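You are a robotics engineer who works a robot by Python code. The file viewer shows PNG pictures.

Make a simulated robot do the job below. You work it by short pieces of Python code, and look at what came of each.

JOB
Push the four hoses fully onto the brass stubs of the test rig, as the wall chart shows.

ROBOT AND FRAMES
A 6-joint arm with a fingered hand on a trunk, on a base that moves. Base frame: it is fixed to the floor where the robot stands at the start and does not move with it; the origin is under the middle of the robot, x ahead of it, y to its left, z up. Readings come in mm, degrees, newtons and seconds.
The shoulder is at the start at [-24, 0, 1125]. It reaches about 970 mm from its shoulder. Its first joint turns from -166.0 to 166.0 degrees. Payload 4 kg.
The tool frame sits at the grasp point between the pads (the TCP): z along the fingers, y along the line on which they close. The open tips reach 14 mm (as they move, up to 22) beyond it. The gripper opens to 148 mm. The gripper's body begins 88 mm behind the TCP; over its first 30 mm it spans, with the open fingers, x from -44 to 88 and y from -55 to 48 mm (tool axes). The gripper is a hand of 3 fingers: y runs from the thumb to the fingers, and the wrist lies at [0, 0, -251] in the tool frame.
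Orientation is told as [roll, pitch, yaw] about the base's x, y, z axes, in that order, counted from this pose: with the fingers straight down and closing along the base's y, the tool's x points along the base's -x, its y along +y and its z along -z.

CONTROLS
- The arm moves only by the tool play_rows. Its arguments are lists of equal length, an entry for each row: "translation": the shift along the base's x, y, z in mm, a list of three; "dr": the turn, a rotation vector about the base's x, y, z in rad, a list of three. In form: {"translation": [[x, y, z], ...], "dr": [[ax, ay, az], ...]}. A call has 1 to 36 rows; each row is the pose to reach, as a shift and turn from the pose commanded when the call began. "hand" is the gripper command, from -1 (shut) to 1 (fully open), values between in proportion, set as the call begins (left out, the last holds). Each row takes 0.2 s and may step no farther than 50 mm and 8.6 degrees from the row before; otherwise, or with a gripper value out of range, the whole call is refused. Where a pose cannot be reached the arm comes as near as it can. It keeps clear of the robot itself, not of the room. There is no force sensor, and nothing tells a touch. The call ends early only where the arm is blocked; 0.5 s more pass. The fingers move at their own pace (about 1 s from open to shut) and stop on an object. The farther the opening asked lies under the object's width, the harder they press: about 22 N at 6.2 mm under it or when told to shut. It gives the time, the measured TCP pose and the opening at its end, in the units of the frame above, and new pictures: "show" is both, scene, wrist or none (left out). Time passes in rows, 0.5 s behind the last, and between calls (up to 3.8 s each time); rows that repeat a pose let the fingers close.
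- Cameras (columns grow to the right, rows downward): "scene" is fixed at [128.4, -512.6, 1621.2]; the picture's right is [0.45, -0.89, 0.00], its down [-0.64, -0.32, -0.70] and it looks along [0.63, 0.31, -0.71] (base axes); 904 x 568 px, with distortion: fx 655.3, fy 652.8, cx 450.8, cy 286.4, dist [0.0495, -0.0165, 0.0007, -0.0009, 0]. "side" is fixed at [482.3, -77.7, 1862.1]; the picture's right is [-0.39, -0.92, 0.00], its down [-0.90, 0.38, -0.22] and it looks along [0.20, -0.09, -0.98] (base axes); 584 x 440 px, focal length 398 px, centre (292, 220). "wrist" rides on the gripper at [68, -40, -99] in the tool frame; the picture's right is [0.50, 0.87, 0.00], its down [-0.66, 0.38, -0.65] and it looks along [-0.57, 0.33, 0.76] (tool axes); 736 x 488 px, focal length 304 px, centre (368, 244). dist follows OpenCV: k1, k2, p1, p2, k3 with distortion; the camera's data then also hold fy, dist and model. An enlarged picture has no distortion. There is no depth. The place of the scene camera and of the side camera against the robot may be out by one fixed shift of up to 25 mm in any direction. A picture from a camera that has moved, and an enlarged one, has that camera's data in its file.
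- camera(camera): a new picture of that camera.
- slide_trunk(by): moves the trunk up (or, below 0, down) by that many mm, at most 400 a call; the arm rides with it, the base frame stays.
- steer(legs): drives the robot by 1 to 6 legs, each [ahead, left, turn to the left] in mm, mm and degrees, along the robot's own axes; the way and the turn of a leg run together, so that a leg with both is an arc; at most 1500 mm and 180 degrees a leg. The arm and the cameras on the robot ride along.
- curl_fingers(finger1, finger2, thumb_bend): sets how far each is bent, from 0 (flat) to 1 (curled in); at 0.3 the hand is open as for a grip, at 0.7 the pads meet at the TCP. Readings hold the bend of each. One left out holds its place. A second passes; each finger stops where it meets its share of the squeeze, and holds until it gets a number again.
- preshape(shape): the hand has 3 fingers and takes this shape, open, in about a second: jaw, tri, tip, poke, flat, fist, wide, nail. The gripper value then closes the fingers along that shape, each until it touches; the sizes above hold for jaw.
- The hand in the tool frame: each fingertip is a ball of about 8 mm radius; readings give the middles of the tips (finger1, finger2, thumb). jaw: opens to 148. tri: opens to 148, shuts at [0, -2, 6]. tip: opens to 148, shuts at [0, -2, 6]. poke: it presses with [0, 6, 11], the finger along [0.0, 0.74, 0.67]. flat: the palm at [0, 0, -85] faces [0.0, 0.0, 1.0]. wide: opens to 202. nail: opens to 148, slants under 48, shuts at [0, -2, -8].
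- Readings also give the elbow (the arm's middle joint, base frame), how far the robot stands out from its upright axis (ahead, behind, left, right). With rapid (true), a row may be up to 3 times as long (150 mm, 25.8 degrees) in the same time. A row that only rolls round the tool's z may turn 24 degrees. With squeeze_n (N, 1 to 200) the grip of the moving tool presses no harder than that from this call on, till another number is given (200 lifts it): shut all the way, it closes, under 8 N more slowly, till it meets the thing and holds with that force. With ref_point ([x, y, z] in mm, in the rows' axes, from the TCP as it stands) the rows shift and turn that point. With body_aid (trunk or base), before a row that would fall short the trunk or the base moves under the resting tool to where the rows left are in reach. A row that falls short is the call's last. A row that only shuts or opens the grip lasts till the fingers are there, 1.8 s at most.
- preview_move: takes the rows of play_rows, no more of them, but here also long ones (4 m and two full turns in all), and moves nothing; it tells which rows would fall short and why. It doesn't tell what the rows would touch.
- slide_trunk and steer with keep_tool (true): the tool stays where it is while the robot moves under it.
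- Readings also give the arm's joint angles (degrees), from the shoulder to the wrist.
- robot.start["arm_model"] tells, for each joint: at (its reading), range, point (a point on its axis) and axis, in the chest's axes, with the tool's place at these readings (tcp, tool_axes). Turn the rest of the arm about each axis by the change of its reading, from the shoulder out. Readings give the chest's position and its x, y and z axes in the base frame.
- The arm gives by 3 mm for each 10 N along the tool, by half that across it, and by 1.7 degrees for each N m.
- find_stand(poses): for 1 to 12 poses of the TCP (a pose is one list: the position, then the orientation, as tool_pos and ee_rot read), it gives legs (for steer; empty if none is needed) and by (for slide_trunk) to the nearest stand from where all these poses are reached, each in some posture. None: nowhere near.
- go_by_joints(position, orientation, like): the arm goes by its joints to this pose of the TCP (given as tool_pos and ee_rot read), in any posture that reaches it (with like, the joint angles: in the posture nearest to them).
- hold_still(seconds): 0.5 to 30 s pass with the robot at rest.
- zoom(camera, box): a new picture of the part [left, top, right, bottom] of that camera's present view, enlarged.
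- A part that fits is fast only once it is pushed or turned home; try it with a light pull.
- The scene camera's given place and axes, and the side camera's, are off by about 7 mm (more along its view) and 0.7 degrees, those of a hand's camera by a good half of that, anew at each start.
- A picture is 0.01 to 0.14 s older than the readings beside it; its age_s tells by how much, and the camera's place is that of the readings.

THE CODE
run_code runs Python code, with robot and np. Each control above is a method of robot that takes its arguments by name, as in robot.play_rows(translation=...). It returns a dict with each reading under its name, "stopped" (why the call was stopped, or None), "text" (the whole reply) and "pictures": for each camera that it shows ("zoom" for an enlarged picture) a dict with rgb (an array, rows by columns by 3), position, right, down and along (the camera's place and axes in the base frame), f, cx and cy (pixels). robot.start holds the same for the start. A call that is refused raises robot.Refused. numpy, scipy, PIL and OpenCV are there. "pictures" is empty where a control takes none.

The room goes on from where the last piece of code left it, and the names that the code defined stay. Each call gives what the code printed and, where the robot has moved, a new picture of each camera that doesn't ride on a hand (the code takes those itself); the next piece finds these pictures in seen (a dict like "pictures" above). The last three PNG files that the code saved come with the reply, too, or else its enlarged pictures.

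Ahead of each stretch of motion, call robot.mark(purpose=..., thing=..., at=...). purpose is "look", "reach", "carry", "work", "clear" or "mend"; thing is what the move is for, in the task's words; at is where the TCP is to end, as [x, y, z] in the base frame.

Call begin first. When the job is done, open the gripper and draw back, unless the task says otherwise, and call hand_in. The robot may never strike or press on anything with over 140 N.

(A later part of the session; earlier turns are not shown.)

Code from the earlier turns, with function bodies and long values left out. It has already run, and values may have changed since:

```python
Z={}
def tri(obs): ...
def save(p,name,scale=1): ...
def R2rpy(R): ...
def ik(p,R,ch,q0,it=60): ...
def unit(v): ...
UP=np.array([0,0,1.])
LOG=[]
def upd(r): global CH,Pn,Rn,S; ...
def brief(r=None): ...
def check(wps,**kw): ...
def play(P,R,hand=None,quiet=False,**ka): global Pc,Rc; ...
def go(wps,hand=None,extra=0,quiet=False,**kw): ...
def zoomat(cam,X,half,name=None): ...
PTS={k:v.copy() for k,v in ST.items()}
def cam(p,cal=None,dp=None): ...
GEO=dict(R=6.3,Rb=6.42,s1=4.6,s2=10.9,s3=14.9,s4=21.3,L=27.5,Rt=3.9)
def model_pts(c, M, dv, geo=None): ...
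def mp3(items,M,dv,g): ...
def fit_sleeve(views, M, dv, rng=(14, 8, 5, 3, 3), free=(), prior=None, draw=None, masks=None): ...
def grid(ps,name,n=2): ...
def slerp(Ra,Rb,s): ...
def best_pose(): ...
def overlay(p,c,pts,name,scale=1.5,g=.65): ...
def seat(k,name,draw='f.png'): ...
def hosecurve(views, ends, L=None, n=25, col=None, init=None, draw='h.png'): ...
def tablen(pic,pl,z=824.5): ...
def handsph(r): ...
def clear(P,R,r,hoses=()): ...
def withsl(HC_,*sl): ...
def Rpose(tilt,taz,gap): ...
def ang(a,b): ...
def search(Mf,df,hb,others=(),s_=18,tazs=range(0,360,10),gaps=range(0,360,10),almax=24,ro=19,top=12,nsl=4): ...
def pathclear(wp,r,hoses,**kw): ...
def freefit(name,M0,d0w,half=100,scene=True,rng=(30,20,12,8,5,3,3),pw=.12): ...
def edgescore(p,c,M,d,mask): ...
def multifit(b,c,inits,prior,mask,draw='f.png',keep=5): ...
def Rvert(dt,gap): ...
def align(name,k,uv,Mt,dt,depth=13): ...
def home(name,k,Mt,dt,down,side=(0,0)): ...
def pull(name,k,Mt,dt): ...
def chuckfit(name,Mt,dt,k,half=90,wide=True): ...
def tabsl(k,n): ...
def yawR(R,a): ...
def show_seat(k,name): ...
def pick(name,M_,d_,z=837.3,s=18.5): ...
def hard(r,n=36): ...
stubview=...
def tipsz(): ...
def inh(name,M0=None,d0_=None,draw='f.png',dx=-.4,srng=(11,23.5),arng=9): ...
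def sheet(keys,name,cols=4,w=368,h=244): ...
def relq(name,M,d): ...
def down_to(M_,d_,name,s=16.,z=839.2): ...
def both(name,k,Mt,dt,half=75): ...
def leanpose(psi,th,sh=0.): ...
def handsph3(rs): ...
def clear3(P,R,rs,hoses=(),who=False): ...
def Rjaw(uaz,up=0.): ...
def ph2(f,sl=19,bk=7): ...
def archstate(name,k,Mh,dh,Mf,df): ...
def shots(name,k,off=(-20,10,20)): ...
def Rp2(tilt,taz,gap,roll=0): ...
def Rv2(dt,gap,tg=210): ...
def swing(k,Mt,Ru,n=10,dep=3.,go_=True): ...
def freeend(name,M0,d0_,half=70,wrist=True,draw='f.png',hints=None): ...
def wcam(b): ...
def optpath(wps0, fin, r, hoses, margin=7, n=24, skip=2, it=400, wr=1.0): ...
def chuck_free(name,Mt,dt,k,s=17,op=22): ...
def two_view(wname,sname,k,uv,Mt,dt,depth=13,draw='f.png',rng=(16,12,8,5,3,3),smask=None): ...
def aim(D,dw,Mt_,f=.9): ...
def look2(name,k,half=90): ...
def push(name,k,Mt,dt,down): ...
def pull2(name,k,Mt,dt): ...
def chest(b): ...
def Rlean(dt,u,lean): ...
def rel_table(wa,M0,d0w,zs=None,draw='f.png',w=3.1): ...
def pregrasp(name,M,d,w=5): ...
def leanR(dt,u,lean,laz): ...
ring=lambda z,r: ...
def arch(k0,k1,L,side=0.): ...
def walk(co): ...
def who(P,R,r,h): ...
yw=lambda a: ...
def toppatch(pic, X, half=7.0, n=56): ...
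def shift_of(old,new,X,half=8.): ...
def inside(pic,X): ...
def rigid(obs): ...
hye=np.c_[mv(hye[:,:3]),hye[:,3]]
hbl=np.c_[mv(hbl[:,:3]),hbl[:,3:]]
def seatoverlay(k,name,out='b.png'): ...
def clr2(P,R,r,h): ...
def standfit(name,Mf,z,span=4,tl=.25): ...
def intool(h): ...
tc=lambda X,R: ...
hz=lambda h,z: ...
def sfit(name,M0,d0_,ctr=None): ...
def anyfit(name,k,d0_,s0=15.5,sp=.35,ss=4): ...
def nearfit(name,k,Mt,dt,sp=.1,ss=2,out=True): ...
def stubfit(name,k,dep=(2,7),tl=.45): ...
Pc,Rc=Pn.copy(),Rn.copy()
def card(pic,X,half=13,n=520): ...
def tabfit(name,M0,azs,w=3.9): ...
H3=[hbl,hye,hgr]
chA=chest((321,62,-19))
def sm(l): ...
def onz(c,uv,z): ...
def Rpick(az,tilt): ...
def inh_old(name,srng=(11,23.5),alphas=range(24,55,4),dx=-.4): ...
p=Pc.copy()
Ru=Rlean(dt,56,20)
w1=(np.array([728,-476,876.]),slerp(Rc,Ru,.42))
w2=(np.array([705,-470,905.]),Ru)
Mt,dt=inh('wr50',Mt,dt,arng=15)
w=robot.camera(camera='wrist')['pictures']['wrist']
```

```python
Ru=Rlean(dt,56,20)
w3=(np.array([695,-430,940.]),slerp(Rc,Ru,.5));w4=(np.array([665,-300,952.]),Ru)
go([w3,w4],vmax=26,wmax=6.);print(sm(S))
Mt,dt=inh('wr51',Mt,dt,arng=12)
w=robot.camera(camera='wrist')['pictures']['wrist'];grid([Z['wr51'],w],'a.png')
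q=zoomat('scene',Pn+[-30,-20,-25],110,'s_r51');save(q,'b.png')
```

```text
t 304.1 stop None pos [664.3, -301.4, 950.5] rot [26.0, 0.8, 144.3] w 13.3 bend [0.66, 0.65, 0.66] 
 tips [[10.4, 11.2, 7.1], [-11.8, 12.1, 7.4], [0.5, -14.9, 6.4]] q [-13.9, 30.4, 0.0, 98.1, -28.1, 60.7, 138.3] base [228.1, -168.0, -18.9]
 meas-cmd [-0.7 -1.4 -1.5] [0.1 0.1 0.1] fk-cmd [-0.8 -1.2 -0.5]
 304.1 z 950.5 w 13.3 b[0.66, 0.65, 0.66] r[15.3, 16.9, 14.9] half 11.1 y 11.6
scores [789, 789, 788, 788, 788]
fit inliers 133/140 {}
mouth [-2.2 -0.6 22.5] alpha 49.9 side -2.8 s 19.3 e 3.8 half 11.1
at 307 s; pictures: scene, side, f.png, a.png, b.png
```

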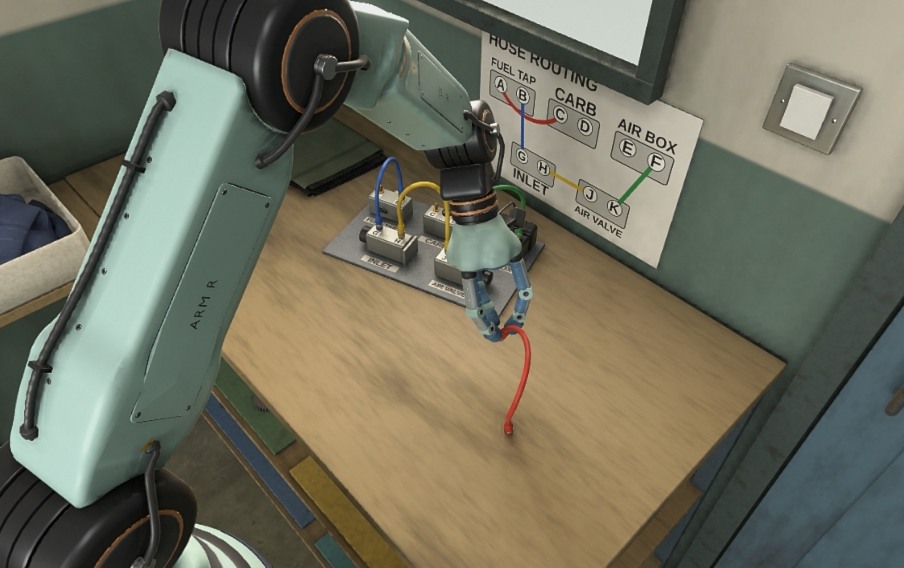

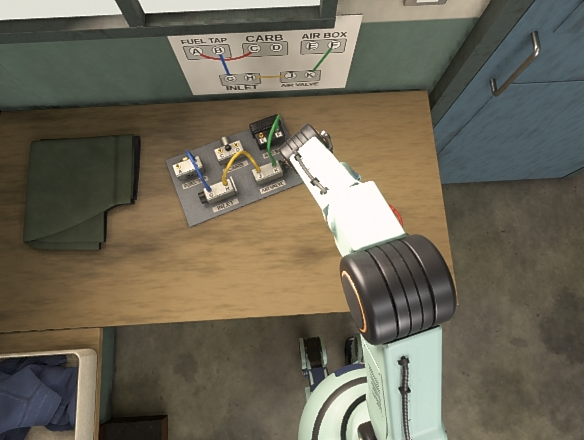

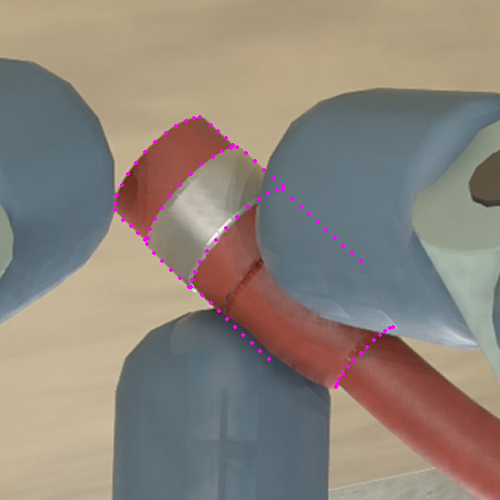

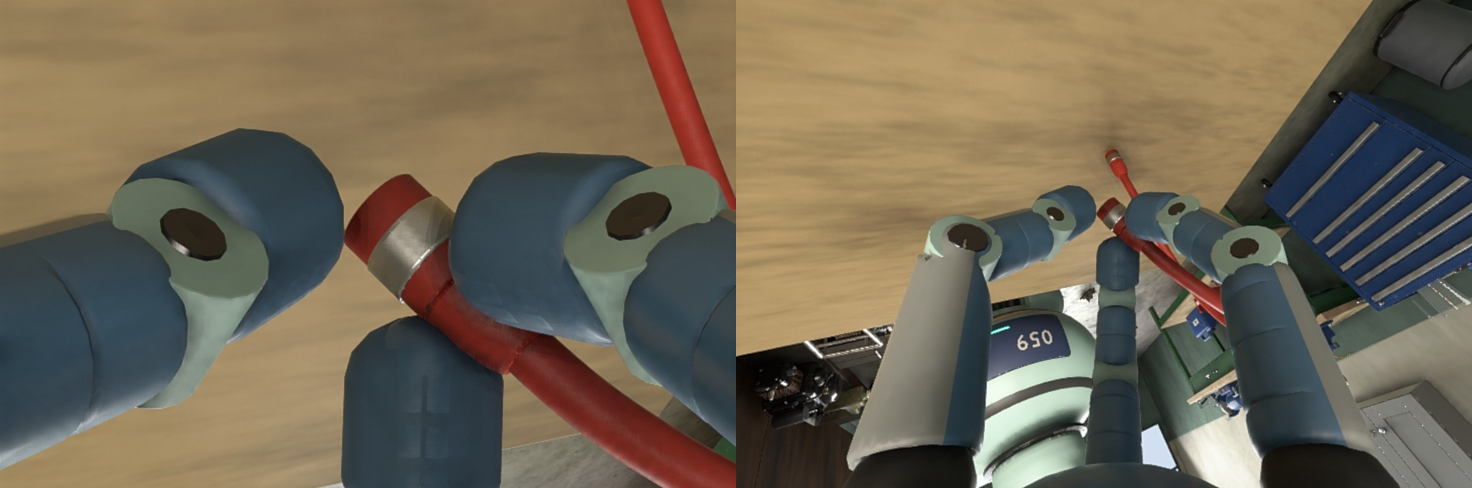

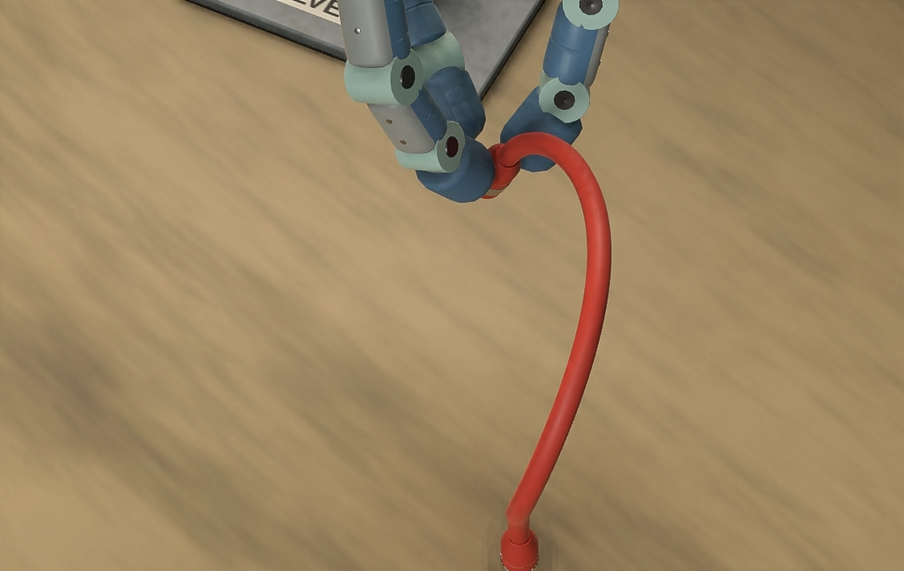

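```python
Mt,dt=inh('wr52',Mt,dt,arng=9)
q=zoomat('scene',Pn+[-50,-30,-55],130,'s_r52');save(q,'a.png')
w=zoomat('wrist',Pn+Rn@[0,25,25],190,'wr52w'); save(w,'b.png'); print(S['time'])
```

```text
scores [786, 784, 782, 777, 777]
fit inliers 131/138 {}
mouth [-2.  -0.5 22.7] alpha 49.6 side -2.2 s 19.3 e 3.9 half 11.1
304.1
at 307 s; pictures: f.png, a.png, b.png
```

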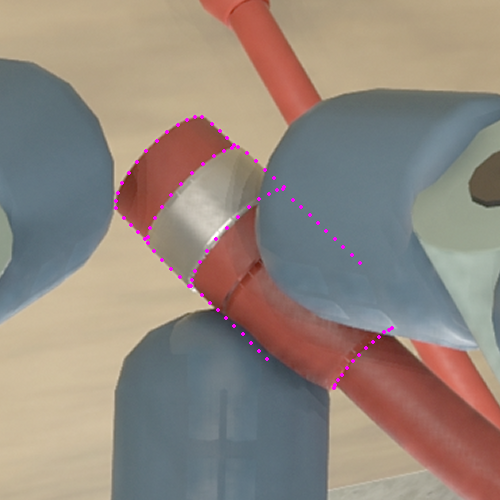

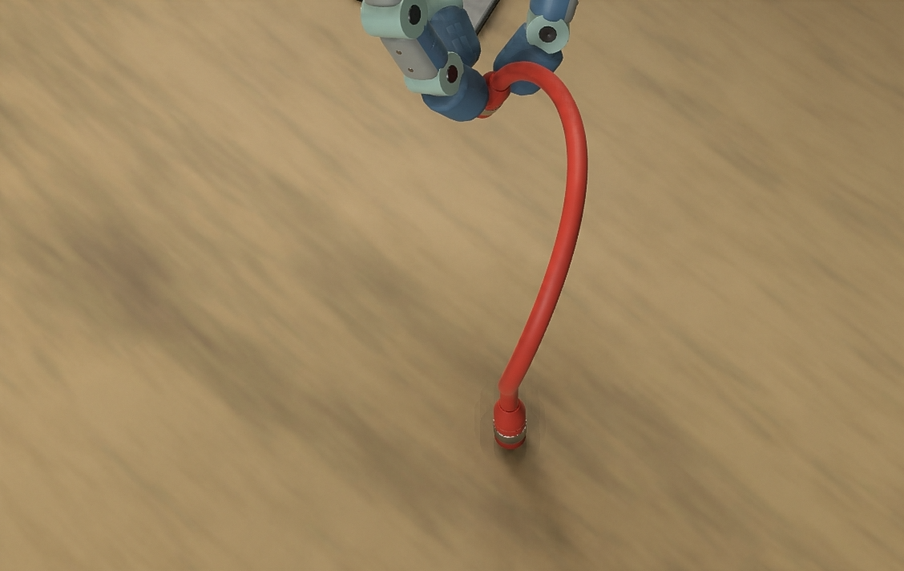

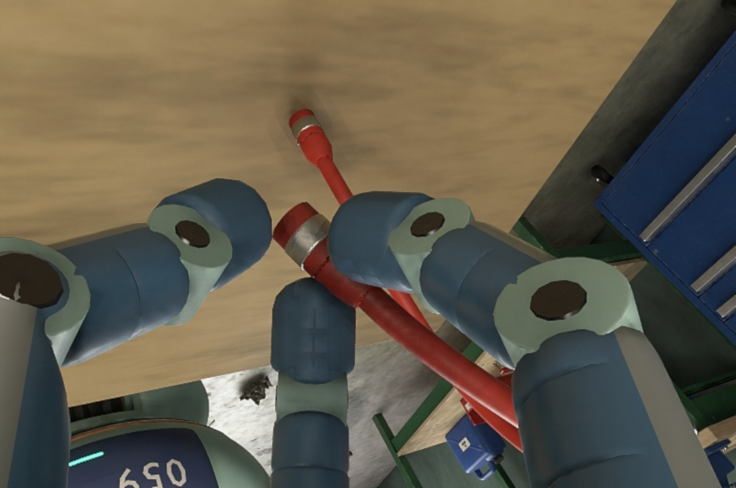

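```python
cq,cw=cam(q),cam(w)
mf,e1=tri([(cq,(510,437)),(cw,(301,116))]);tf,e2=tri([(cq,(510,403)),(cw,(323,162))]);print(mf,e1,tf,e2)
Mf,df=fit_sleeve([(q,cq),(w,cw)],mf,mf-tf,rng=(20,14,8,5,3,3),draw='f.png');print(Mf,df.round(2).tolist())
Mh=best_pose()+Rn@Mt;dh=Rn@dt;print('held',Mh,dh.round(2).tolist(),'free-held',Mf-Mh,np.degrees(np.arctan2(*(Mf-Mh)[[1,0]]))%360)
th=Mh-27*dh;tf=Mf-27*df;o_=unit((tf-th)*[1,1,0])
init=np.array([th-dh*10,th-dh*40,th+o_*50+UP*55,th+o_*100+UP*40,th+o_*115-UP*20,tf-df*45,tf-df*10])
hh=hosecurve([(cq,[(510,74),(530,71),(552,84),(570,112),(577,150),(574,200),(564,250),(546,305),(525,355),(512,385)]),(cw,[(385,314),(430,350),(470,380),(505,403),(335,182),(405,305),(425,330),(478,402)])],(th,dh,tf,df),L=288,init=init);print((hh-Mh).round(0)[::2])
```

```text
[ 594.2 -356.9  819.8] [0.1, 0.1] [ 591.  -355.6  848. ] [0.7, 0.7]
fit inliers 158/179 {}
[ 593.8 -356.7  821.6] [0.12, -0.03, -0.99]
held [ 657.3 -308.   930.3] [0.21, 0.34, -0.92] free-held [ -63.5  -48.7 -108.7] 217.48040544656968
len 288 cost 3.7
[[  -6.   -9.   25.]
 [ -10.  -15.   36.]
 [ -17.  -21.   48.]
 [ -26.  -30.   62.]
 [ -38.  -40.   75.]
 [ -50.  -51.   81.]
 [ -61.  -59.   78.]
 [ -73.  -65.   67.]
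 [ -87.  -67.   50.]
 [-101.  -67.   30.]
 [-107.  -64.   10.]
 [-102.  -59.   -7.]
 [ -91.  -54.  -25.]
 [ -79.  -51.  -46.]
 [ -70.  -49.  -67.]]
at 307 s; pictures: f.png
```

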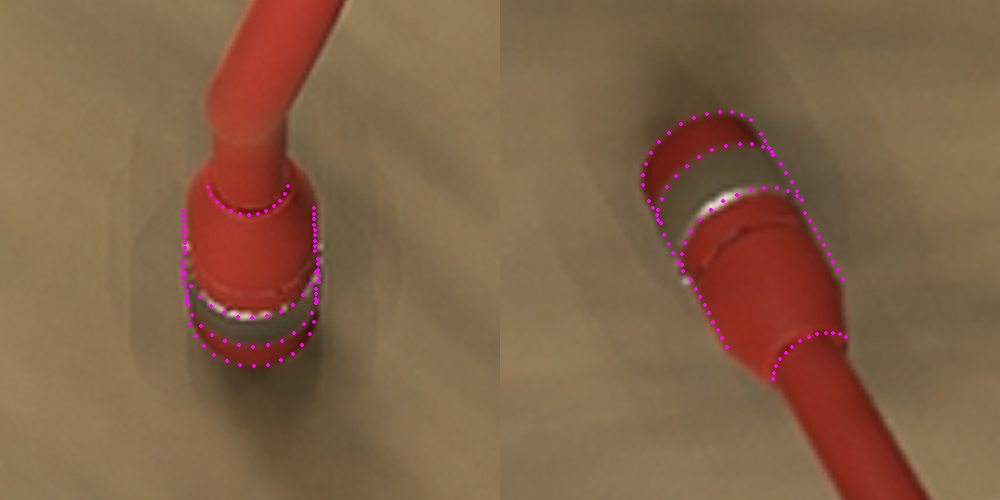

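```python
q0=np.array(S['joint angles'],float)
for u in(40,50,60,70):
  for lean,laz in((0,0),(12,130),(15,160),(20,170),(20,140)):
    R=leanR(dt,u,lean,laz);P=PTS['A']-4.3*UP-R@Mt;qq,e=ik(P,R,chA,[-25,59,0,50,-23,81,138]);z=-R[:,2]
    print(u,lean,laz,'tilt %.0f az %.0f'%(ang(z,UP),np.degrees(np.arctan2(z[1],z[0]))),np.round(clear(P,R,14,[hbl]),0).tolist(),round(np.linalg.norm(P-251*R[:,2]-[300,74,1125])),qq.round(0).tolist(),round(e,1))
```

```text
40 0 0 tilt 50 az 40 [4.0, 28.0] 797 [-27.0, 87.0, 0.0, 2.0, -29.0, 115.0, 146.0] 60.8
40 12 130 tilt 51 az 50 [4.0, 30.0] 778 [-29.0, 88.0, 0.0, 2.0, -36.0, 115.0, 153.0] 48.4
40 15 160 tilt 44 az 54 [6.0, 27.0] 750 [-29.0, 86.0, 0.0, 2.0, -35.0, 115.0, 153.0] 31.8
40 20 170 tilt 40 az 60 [6.0, 25.0] 726 [-29.0, 82.0, 0.0, 9.0, -34.0, 108.0, 155.0] 1.7
40 20 140 tilt 49 az 58 [6.0, 31.0] 755 [-30.0, 85.0, 0.0, 7.0, -39.0, 115.0, 159.0] 43.6
50 0 0 tilt 50 az 50 [3.0, 31.0] 775 [-29.0, 87.0, 0.0, 2.0, -35.0, 115.0, 137.0] 47.0
50 12 130 tilt 53 az 59 [3.0, 33.0] 760 [-31.0, 89.0, 0.0, 2.0, -43.0, 115.0, 145.0] 37.8
50 15 160 tilt 46 az 64 [6.0, 32.0] 732 [-31.0, 79.0, 0.0, 19.0, -39.0, 106.0, 151.0] 25.0
50 20 170 tilt 43 az 70 [6.0, 30.0] 708 [-31.0, 70.0, 0.0, 36.0, -39.0, 94.0, 159.0] 0.1
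50 20 140 tilt 52 az 66 [4.0, 34.0] 739 [-33.0, 95.0, 0.0, 2.0, -49.0, 115.0, 144.0] 16.7
60 0 0 tilt 50 az 60 [3.0, 34.0] 751 [-31.0, 88.0, 0.0, 2.0, -41.0, 115.0, 129.0] 32.7
60 12 130 tilt 54 az 68 [2.0, 36.0] 737 [-33.0, 73.0, 0.0, 35.0, -45.0, 101.0, 150.0] 15.2
60 15 160 tilt 49 az 73 [5.0, 34.0] 710 [-33.0, 72.0, 0.0, 35.0, -44.0, 96.0, 151.0] 0.1
60 20 170 tilt 46 az 79 [6.0, 33.0] 687 [-33.0, 65.0, 0.0, 49.0, -45.0, 86.0, 159.0] 0.0
60 20 140 tilt 55 az 74 [3.0, 36.0] 720 [-34.0, 79.0, 0.0, 25.0, -50.0, 103.0, 153.0] 0.0
70 0 0 tilt 50 az 70 [4.0, 36.0] 722 [-33.0, 79.0, 0.0, 20.0, -44.0, 104.0, 128.0] 0.0
70 12 130 tilt 56 az 77 [2.0, 38.0] 712 [-35.0, 76.0, 0.0, 33.0, -51.0, 99.0, 143.0] 0.1
70 15 160 tilt 51 az 82 [5.0, 37.0] 685 [-35.0, 66.0, 0.0, 50.0, -50.0, 87.0, 153.0] 0.0
70 20 170 tilt 49 az 88 [6.0, 36.0] 663 [-35.0, 61.0, 0.0, 59.0, -51.0, 80.0, 160.0] 0.0
70 20 140 tilt 58 az 82 [2.0, 39.0] 697 [-36.0, 72.0, 0.0, 43.0, -55.0, 94.0, 155.0] 0.1
at 307 s; pictures: none, as the robot has not moved
```

```python
sdp=robot.camera(camera='side')['pictures']['side'];sdp=dict(sdp);sdp['cam']='side';cs=cam(sdp)
for uv,z in(((105,330),821),((112,430),821),((97,355),950),((97,430),950)):
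    X=onz(cs,uv,z);print(X,'n %.0f t %.0f'%(.943*X[0]-.332*X[1],.332*X[0]+.943*X[1]))
print([l['stands out'] for l in LOG[:3]],S['stands out'])
Rcatch=leanR(dt,57,20,162);print(R2rpy(Rcatch))
bA=np.array([324,71,-19.]);chA=chest(bA);dB=np.r_[bA[:2]-S['robot x, y, heading'][:2],0]
P1=np.array([655,-275,972.]);o=check([(P1,Rcatch)],vmax=20,wmax=6)
print(np.array([clear(P1+dB*f,Rcatch,14,H3) for f in np.linspace(0,1,8)]).T.round(0))
P=PTS['A']-4.3*UP-Rcatch@Mt;print(P,ik(P,Rcatch,chA,[-25,59,0,50,-23,81,138]),ik(P1+dB,Rcatch,chA,o[-1,:6].tolist()[:2]+[0]+o[-1,2:6].tolist()))
```

```text
[615. 361. 821.] n 460 t 545
[391.3 411.7 821. ] n 232 t 518
[555.  336.2 950. ] n 412 t 501
[414.2 378.1 950. ] n 265 t 494
[[326.0, 278.0, 360.0, 336.0], [326.0, 278.0, 360.0, 336.0], [506.0, 278.0, 360.0, 260.0]] [576.0, 278.0, 360.0, 260.0]
[ 43.7  21.4 144.7]
rows 6 min [-26.8  30.   98.8 -50.4  61.  142.    0. ] max [-15.2  32.2 103.8 -30.4  70.4 172.    8.3] end [-26.8  32.2 103.8 -50.4  70.4 172.    8.3] maxstep [3.3 0.8 1.7 6.  3.  9.3 8.2]
[[129. 129. 129. 123. 107.  99.  93.  89.]
 [193. 176. 163. 134. 106.  81.  62.  50.]
 [139. 108.  80.  56.  41.  44.  52.  56.]
 [ 94.  79.  76.  86. 107. 120. 132. 150.]]
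[931.2  62.4 893.2] (array([-32.4,  67.5,   0. ,  44.3, -44.6,  90.3, 159.6]), np.float64(0.02551618317610464)) (array([-26.6,  31.4,   0. , 105.3, -50.6,  69.9, 172. ]), np.float64(9.877834148346478))
at 307 s; pictures: none, as the robot has not moved
```

```python
bA=np.array([308.4,23.9,-18.9]);chA=chest(bA);dB=np.r_[bA[:2]-S['robot x, y, heading'][:2],0]
Rm=slerp(Rc,Rcatch,.4);P1=np.array([668,-280,976.]);o=check([(P1,Rm)],vmax=20,wmax=6)
print(np.array([clear(P1+dB*f,Rm,14,H3) for f in np.linspace(0,1,8)]).T.round(0))
P=PTS['A']-4.3*UP-Rcatch@Mt;qq,e=ik(P,Rcatch,chA,[-25,59,0,50,-23,81,138]);print(qq,e)
if e<1 and o[:,6].max()<1:
    go([(P1,Rm)],vmax=16,wmax=5);print(sm(S))
    h=np.radians(S['robot x, y, heading'][2]);leg=[dB[0]*np.cos(h)+dB[1]*np.sin(h),-dB[0]*np.sin(h)+dB[1]*np.cos(h),0];print(leg)
    r=upd(robot.steer(legs=[[round(float(x),1) for x in leg]]));Pc,Rc=Pn.copy(),Rn.copy();brief();print(sm(S))
    Mt,dt=inh('wr53',Mt,dt,arng=12)
```

```text
rows 3 min [-20.6  29.3  98.5 -37.2  61.7 142.5   0. ] max [-15.8  30.   99.4 -30.6  65.4 153.1   0. ] end [-20.6  29.3  99.4 -37.2  65.4 153.1   0. ] maxstep [3.3 0.6 0.7 4.5 2.3 7.2 0. ]
[[134. 134. 134. 130. 122. 114. 102.  96.]
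 [239. 217. 190. 164. 138. 113.  88.  66.]
 [149. 124. 100.  78.  59.  47.  44.  40.]
 [ 93.  76.  65.  64.  73.  89.  99. 106.]]
[-35.6  80.    0.   18.3 -44.5 102.2 152.4] 0.03924721545824395
t 308.4 stop None pos [668.6, -281.3, 974.8] rot [33.0, 9.0, 143.5] w 13.3 bend [0.66, 0.65, 0.66] 
 tips [[10.4, 11.2, 7.1], [-11.8, 12.1, 7.4], [0.5, -14.9, 6.4]] q [-20.5, 29.5, 0.0, 99.1, -37.1, 65.4, 152.9] base [228.1, -168.0, -18.9]
 meas-cmd [ 0.6 -1.3 -1.2] [ 0.   0.1 -0.1] fk-cmd [ 0.9 -1.  -1.1]
 308.4 z 974.8 w 13.3 b[0.66, 0.65, 0.66] r[15.3, 16.9, 14.9] half 11.1 y 11.6
[np.float64(13.810901761626994), np.float64(207.56434904031732), 0]
t 311.2 stop None pos [750.7, -86.4, 973.8] rot [33.0, 8.9, 143.6] w 13.3 bend [0.66, 0.65, 0.66] 
 tips [[10.4, 11.2, 7.1], [-11.8, 12.1, 7.4], [0.5, -14.9, 6.4]] q [-20.4, 29.6, 0.0, 99.1, -37.1, 65.4, 152.9] base [305.5, 24.6, -19.2]
 311.2 z 973.8 w 13.3 b[0.66, 0.65, 0.66] r[15.3, 16.9, 14.9] half 11.1 y 11.6
scores [747, 740, 736, 735, 735]
fit inliers 132/140 {}
mouth [-1.9 -0.3 23. ] alpha 49.4 side -1.3 s 19.4 e 4.2 half 11.1
at 311 s; pictures: scene, side, f.png
```

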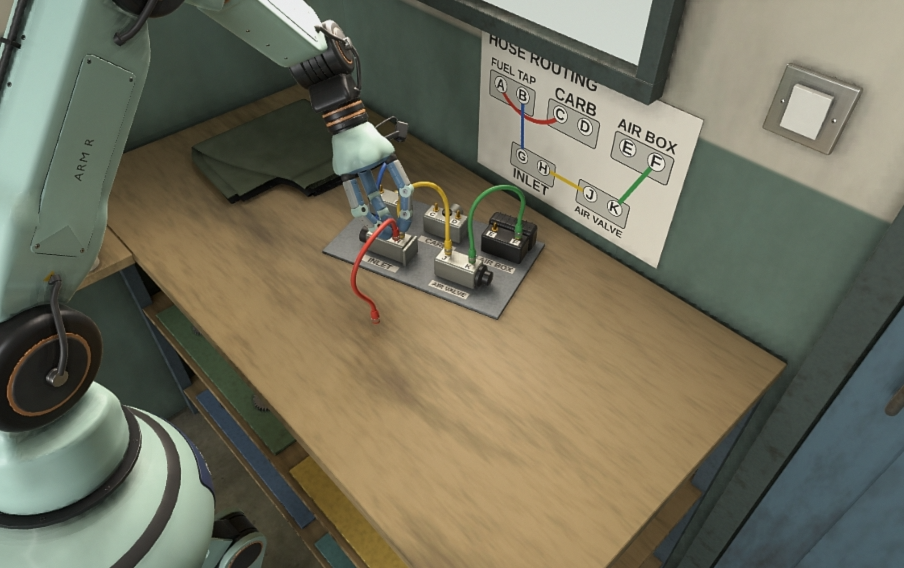

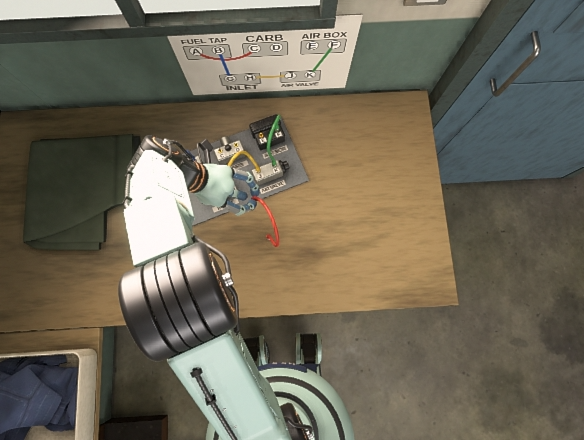

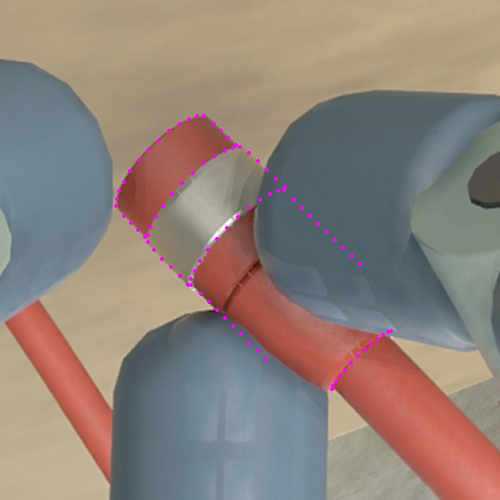

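```python
X=Pn+[-55,-10,-50]
q=zoomat('scene',X,130,'s_r53');d=zoomat('side',X,110,'d_r53');save(q,'a.png');save(d,'b.png')
```

```text
at 311 s; pictures: a.png, b.png
```

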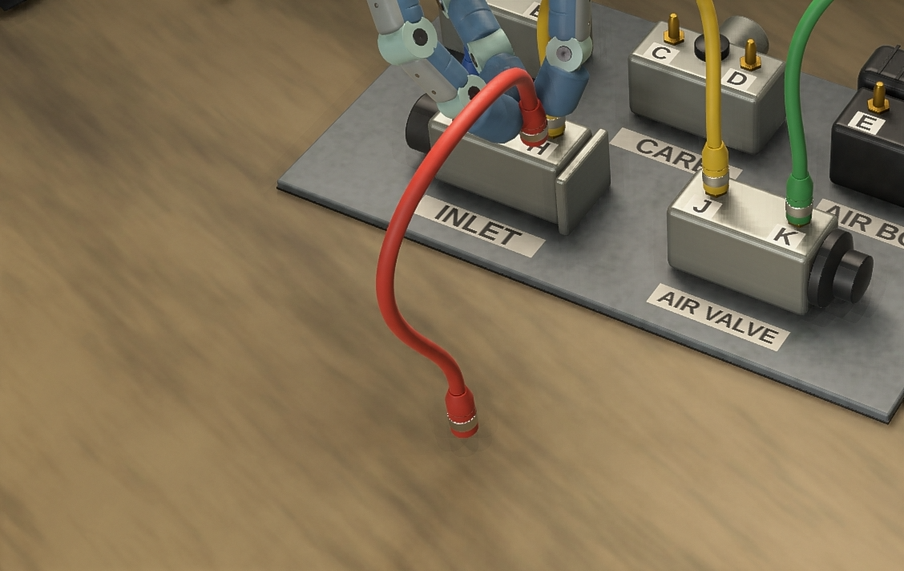

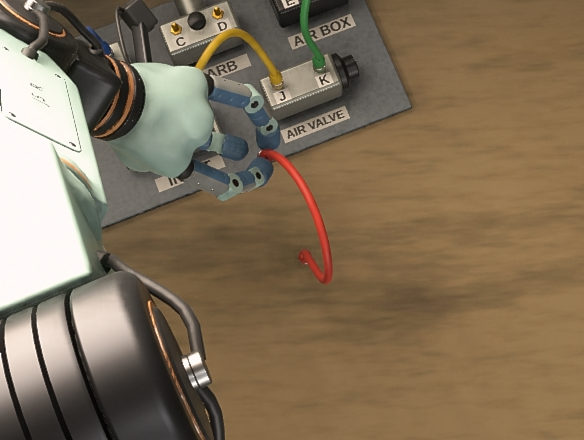

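```python
cq,cd=cam(q),cam(d)
mf,e1=tri([(cq,(464,428)),(cd,(303,256))]);tf,e2=tri([(cq,(458,393)),(cd,(308,261))]);print(mf,e1,tf,e2)
Mf,df=fit_sleeve([(q,cq),(d,cd)],mf,mf-tf,rng=(14,8,5,3,3),draw='f.png');print(Mf,df.round(2).tolist())
Mh=best_pose()+Rn@Mt;dh=Rn@dt;print('held',Mh,dh.round(2).tolist(),'free-held',Mf-Mh,np.degrees(np.arctan2(*(Mf-Mh)[[1,0]]))%360)
th=Mh-27*dh;tf=Mf-27*df;o_=unit((tf-th)*[1,1,0])
init=np.array([th-dh*10,th-dh*40,th+o_*50+UP*55,th+o_*100+UP*40,th+o_*115-UP*20,tf-df*45,tf-df*10])
hh=hosecurve([(cq,[(527,92),(516,76),(497,85),(465,118),(432,165),(402,215),(386,265),(386,300),(400,328),(432,350),(453,373)]),(cd,[(272,154),(290,168),(308,195),(321,228),(328,260),(325,280),(316,272)])],(th,dh,tf,df),L=288,init=init);print(np.c_[(hh-Mh).round(0),np.degrees(np.arctan2(*(hh-Mh).T[[1,0]]))%360][::2])
```

```text
[672.4 -97.2 838.3] [0.9, 0.9] [ 661.8 -100.9  872.5] [2.0, 2.0]
fit inliers 135/167 {}
[671.6 -97.4 838.9] [0.27, 0.18, -0.95]
held [744.1 -97.5 954.4] [0.27, 0.15, -0.95] free-held [ -72.6    0.1 -115.5] 179.89433996900345
len 291 cost 7.9
[[  -7.    -4.    26.   209.7]
 [ -12.    -7.    39.   209.7]
 [ -22.   -10.    53.   205.6]
 [ -36.   -14.    65.   201. ]
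 [ -54.   -17.    72.   197.5]
 [ -71.   -19.    74.   194.9]
 [ -84.   -19.    73.   192.5]
 [ -94.   -16.    66.   189.5]
 [-104.   -10.    50.   185.4]
 [-114.    -4.    29.   181.9]
 [-119.    -3.     9.   181.6]
 [-117.   -11.    -7.   185.2]
 [-109.   -18.   -24.   189.6]
 [ -98.   -18.   -48.   190.3]
 [ -86.   -10.   -74.   186.6]]
at 311 s; pictures: f.png
```

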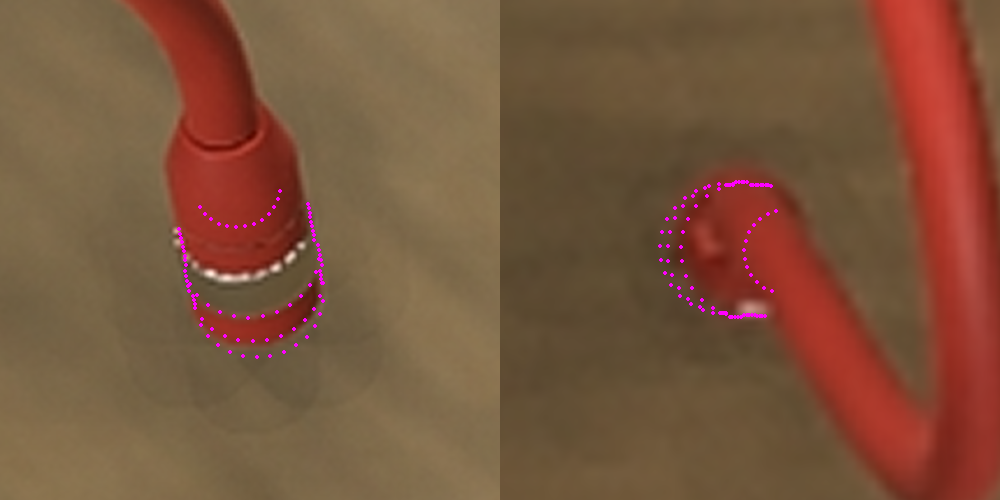

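```python
print([onz(cs,uv,830).round(0).tolist() for uv in((139,136),(137,204),(106,212),(104,249))])
Rcatch=leanR(dt,63,21,162)
def mp(m,R): return (np.array(m,float)-R@Mt,R)
A_=PTS['A']
wp=[mp((765,35,956),slerp(Rc,Rcatch,.35)),mp((850,103,950),slerp(Rc,Rcatch,.85)),mp((908,92,924),Rcatch),mp(A_+[-2,8,20],Rcatch),mp(A_+[0,0,13],Rcatch)]
o=check(wp,vmax=24,wmax=6);pathclear(wp,14,[hbl,hye],vmax=24,wmax=6);print(o[::2].round(0))
print(ik(A_-4.3*UP-Rcatch@Mt,Rcatch,CH,[-25,59,0,50,-23,81,138]))
```

```text
[[1071.0, 123.0, 830.0], [889.0, 187.0, 830.0], [899.0, 268.0, 830.0], [807.0, 301.0, 830.0]]
rows 17 min [-43.2  29.7  33.5 -47.5  65.9 154.    0. ] max [-21.7  72.   99.1 -36.5  98.7 167.5   0.1] end [-37.   72.   33.8 -47.5  95.1 154.    0. ] maxstep [ 3.3  6.1 10.4  1.8  3.9  3.7  0.1]
[[ 93  94  94  94  96 100 104 106 113 117 107  93  76  62  38  22  15]
 [ 59  55  56  60  66  70  73  78  85  93  96  92  85  77  55  41  35]
 [ 41  48  54  61  72  86  99 114 129 143 151 154 158 155 138 127 122]]
[[-22.  30.  99. -37.  66. 154.   0.]
 [-27.  31.  98. -37.  69. 159.   0.]
 [-33.  34.  95. -36.  73. 163.   0.]
 [-38.  37.  89. -37.  77. 167.   0.]
 [-42.  45.  77. -39.  85. 167.   0.]
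 [-43.  54.  61. -42.  92. 165.   0.]
 [-42.  65.  42. -45.  97. 158.   0.]
 [-39.  71.  33. -47.  97. 154.   0.]
 [-37.  72.  34. -48.  95. 154.   0.]]
(array([-36.9,  74.1,   0. ,  32.4, -47.5,  94.6, 154.4]), np.float64(0.00480166288469154))
at 311 s; pictures: none, as the robot has not moved
```

```python
go(wp,vmax=24,wmax=6,extra=1);print(sm(S))
Mt,dt=inh('wr54',Mt,dt,arng=12)
stubview('r55','A',Mt,dt)
```

```text
t 315.1 stop None pos [929.6, 65.2, 912.0] rot [45.7, 22.0, 151.7] w 13.3 bend [0.66, 0.65, 0.66] 
 tips [[10.4, 11.2, 7.1], [-11.8, 12.1, 7.4], [0.5, -14.9, 6.4]] q [-37.0, 71.7, 0.0, 34.0, -47.5, 95.2, 153.8] base [305.6, 24.8, -19.2]
 meas-cmd [-0.   1.3  2. ] [0.1 0.  0. ] fk-cmd [-0.3  0.3  3. ]
 315.1 z 912.0 w 13.3 b[0.66, 0.65, 0.66] r[15.3, 16.9, 14.9] half 11.1 y 11.6
scores [814, 807, 789, 786, 786]
fit inliers 135/141 {}
mouth [-2.   0.6 24.2] alpha 47.2 side -1.3 s 19.6 e 4.9 half 11.1
mouth-stub [-0.9 -0.4 15.3] [0.324, -0.146, -0.935]
at 315 s; pictures: scene, side, f.png, a.png, b.png
```

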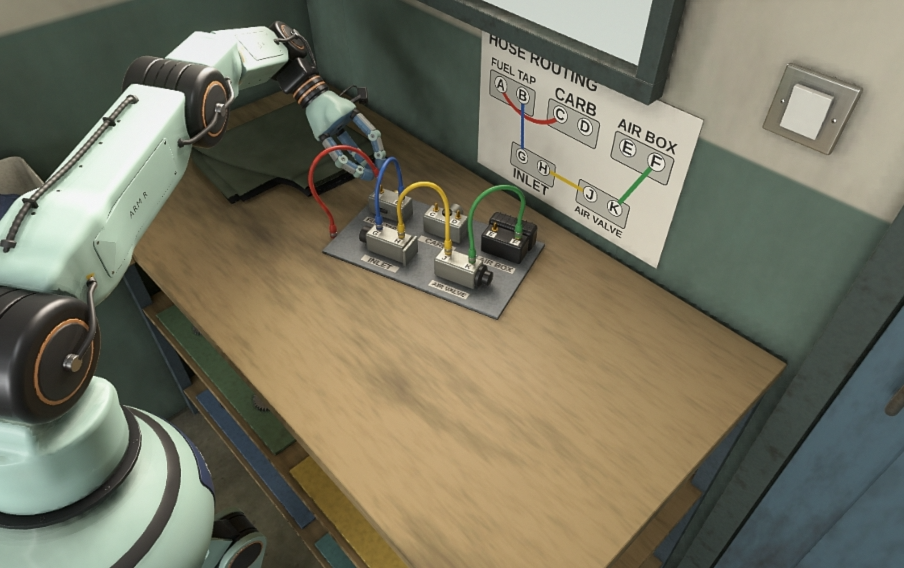

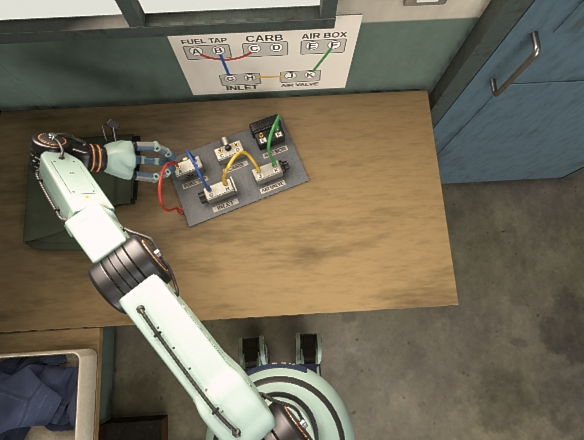

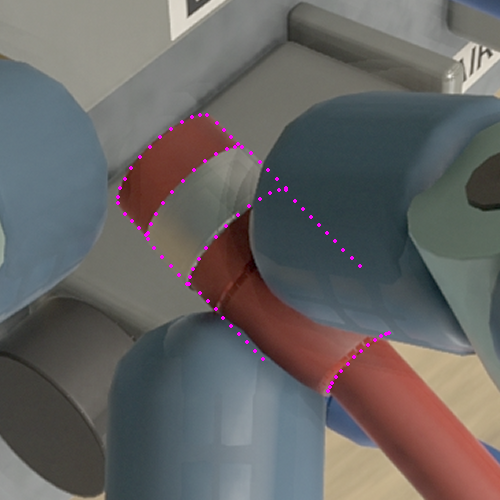

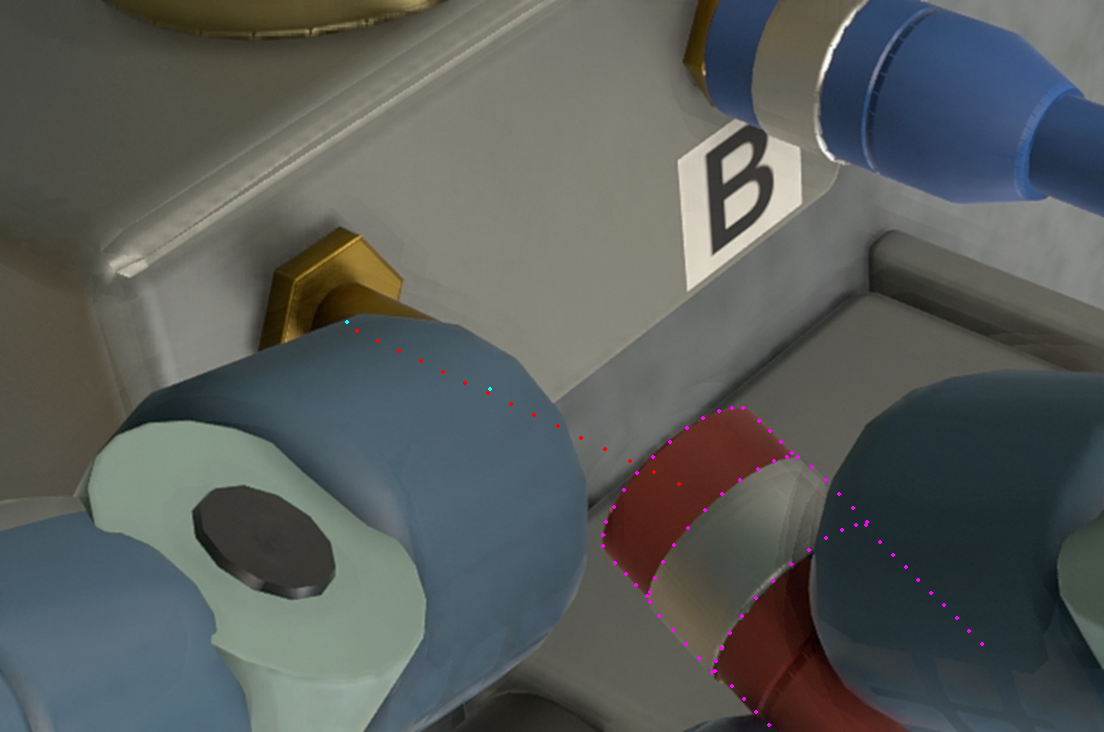

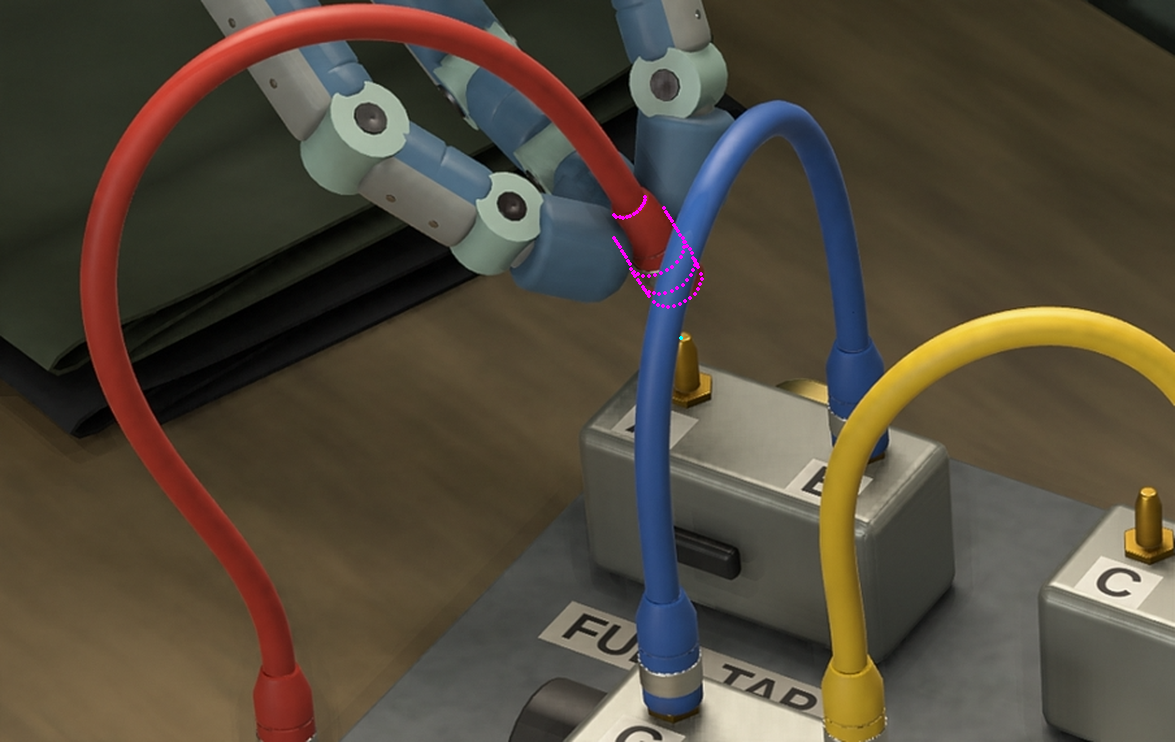

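```python
Mw=best_pose()+Rn@Mt;dw=Rn@dt
q=zoomat('scene',A_+[-3,0,12],30,'s_r56');d=zoomat('side',A_+[-3,0,10],34,'d_r56')
t_=np.radians(np.arange(0,360,30));rg=lambda X,r:X+np.c_[r*np.cos(t_),r*np.sin(t_),0*t_]
for p_,nm,k in((q,'a.png',1),(d,'b.png',1.5)):
    c=cam(p_);overlay(p_,c,[(mp3(model_pts(c,Mw,dw),Mw,dw,GEO)[0],'magenta'),(A_,'cyan'),(rg(A_-13*UP,2.7),'cyan'),(PTS['B']+14.4*UP,'lime')],nm,k,.8)
print(cam(Z['wr55'])['position']-A_)
```

```text
[93.5 83.3 91.9]
at 315 s; pictures: a.png, b.png
```

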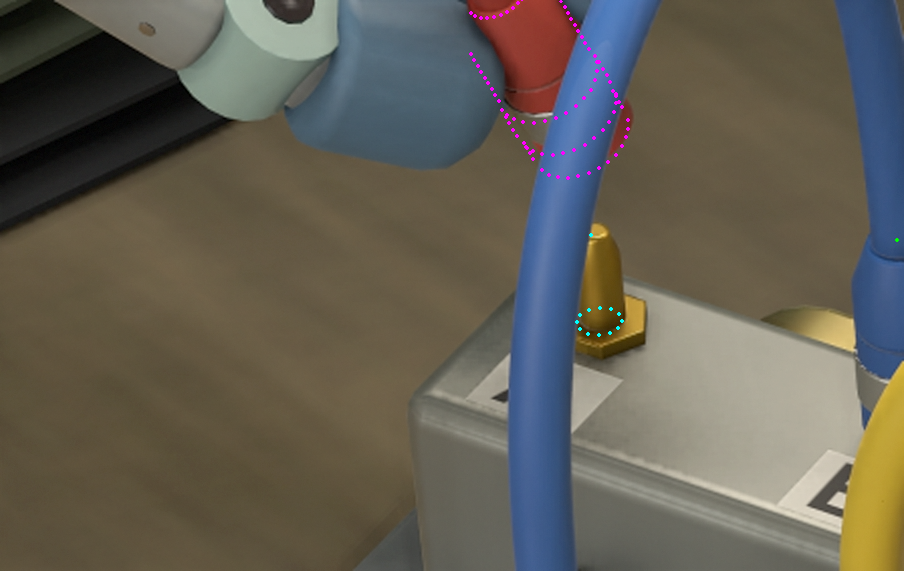

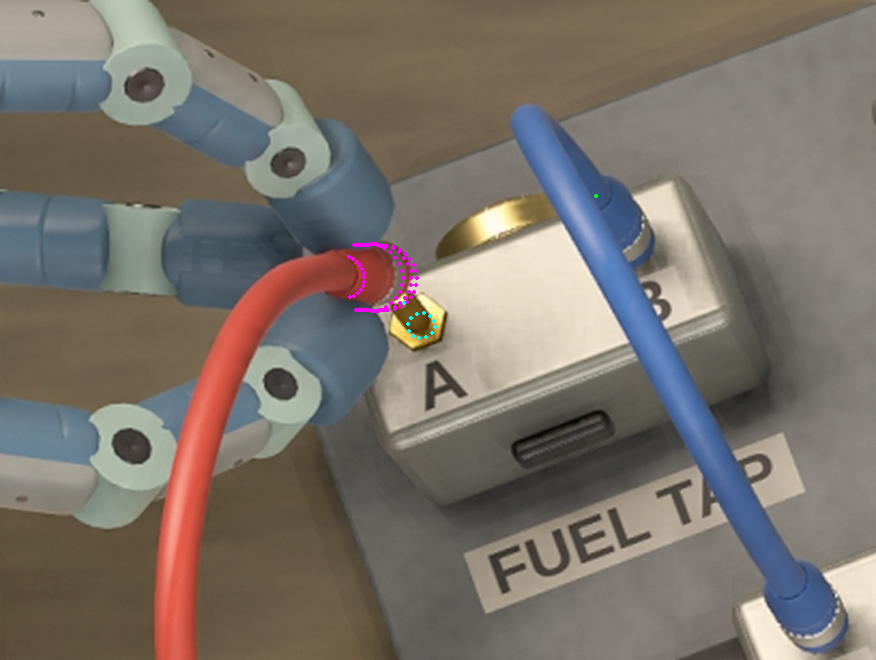

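```python
p=Pc.copy();sv=np.array([1.2,.1,0])
play([p+sv*.6-UP*4,p+sv-UP*9,p+sv-UP*13.5,p+sv-UP*17,p+sv-UP*19.8,p+sv-UP*19.8],[Rc]*6);print(sm(S))
Mt,dt=inh('wr57',Mt,dt,arng=12)
stubview('r58','A',Mt,dt)
d=zoomat('side',A_+[-3,0,10],34,'d_r58');save(d,'c.png')
```

```text
t 316.3 stop None pos [930.6, 65.5, 892.2] rot [45.8, 22.0, 151.7] w 13.2 bend [0.66, 0.65, 0.66] 
 tips [[10.4, 11.2, 7.1], [-11.8, 12.1, 7.4], [0.5, -14.9, 6.4]] q [-36.9, 74.5, 0.0, 31.6, -47.6, 94.9, 154.0] base [305.6, 24.8, -19.2]
 meas-cmd [-0.2  1.5  2. ] [-0.   0.1  0. ] fk-cmd [-0.7  0.6  2.6]
 316.3 z 892.2 w 13.2 b[0.66, 0.65, 0.66] r[15.3, 16.9, 14.9] half 11.1 y 11.6
scores [803, 800, 799, 798, 773]
fit inliers 136/141 {}
mouth [-2.3  0.8 23.4] alpha 49.1 side -2.6 s 18.9 e 5.1 half 11.1
mouth-stub [-0.3  0.5 -4.2] [0.319, -0.107, -0.942]
at 316 s; pictures: scene, side, a.png, b.png, c.png
```

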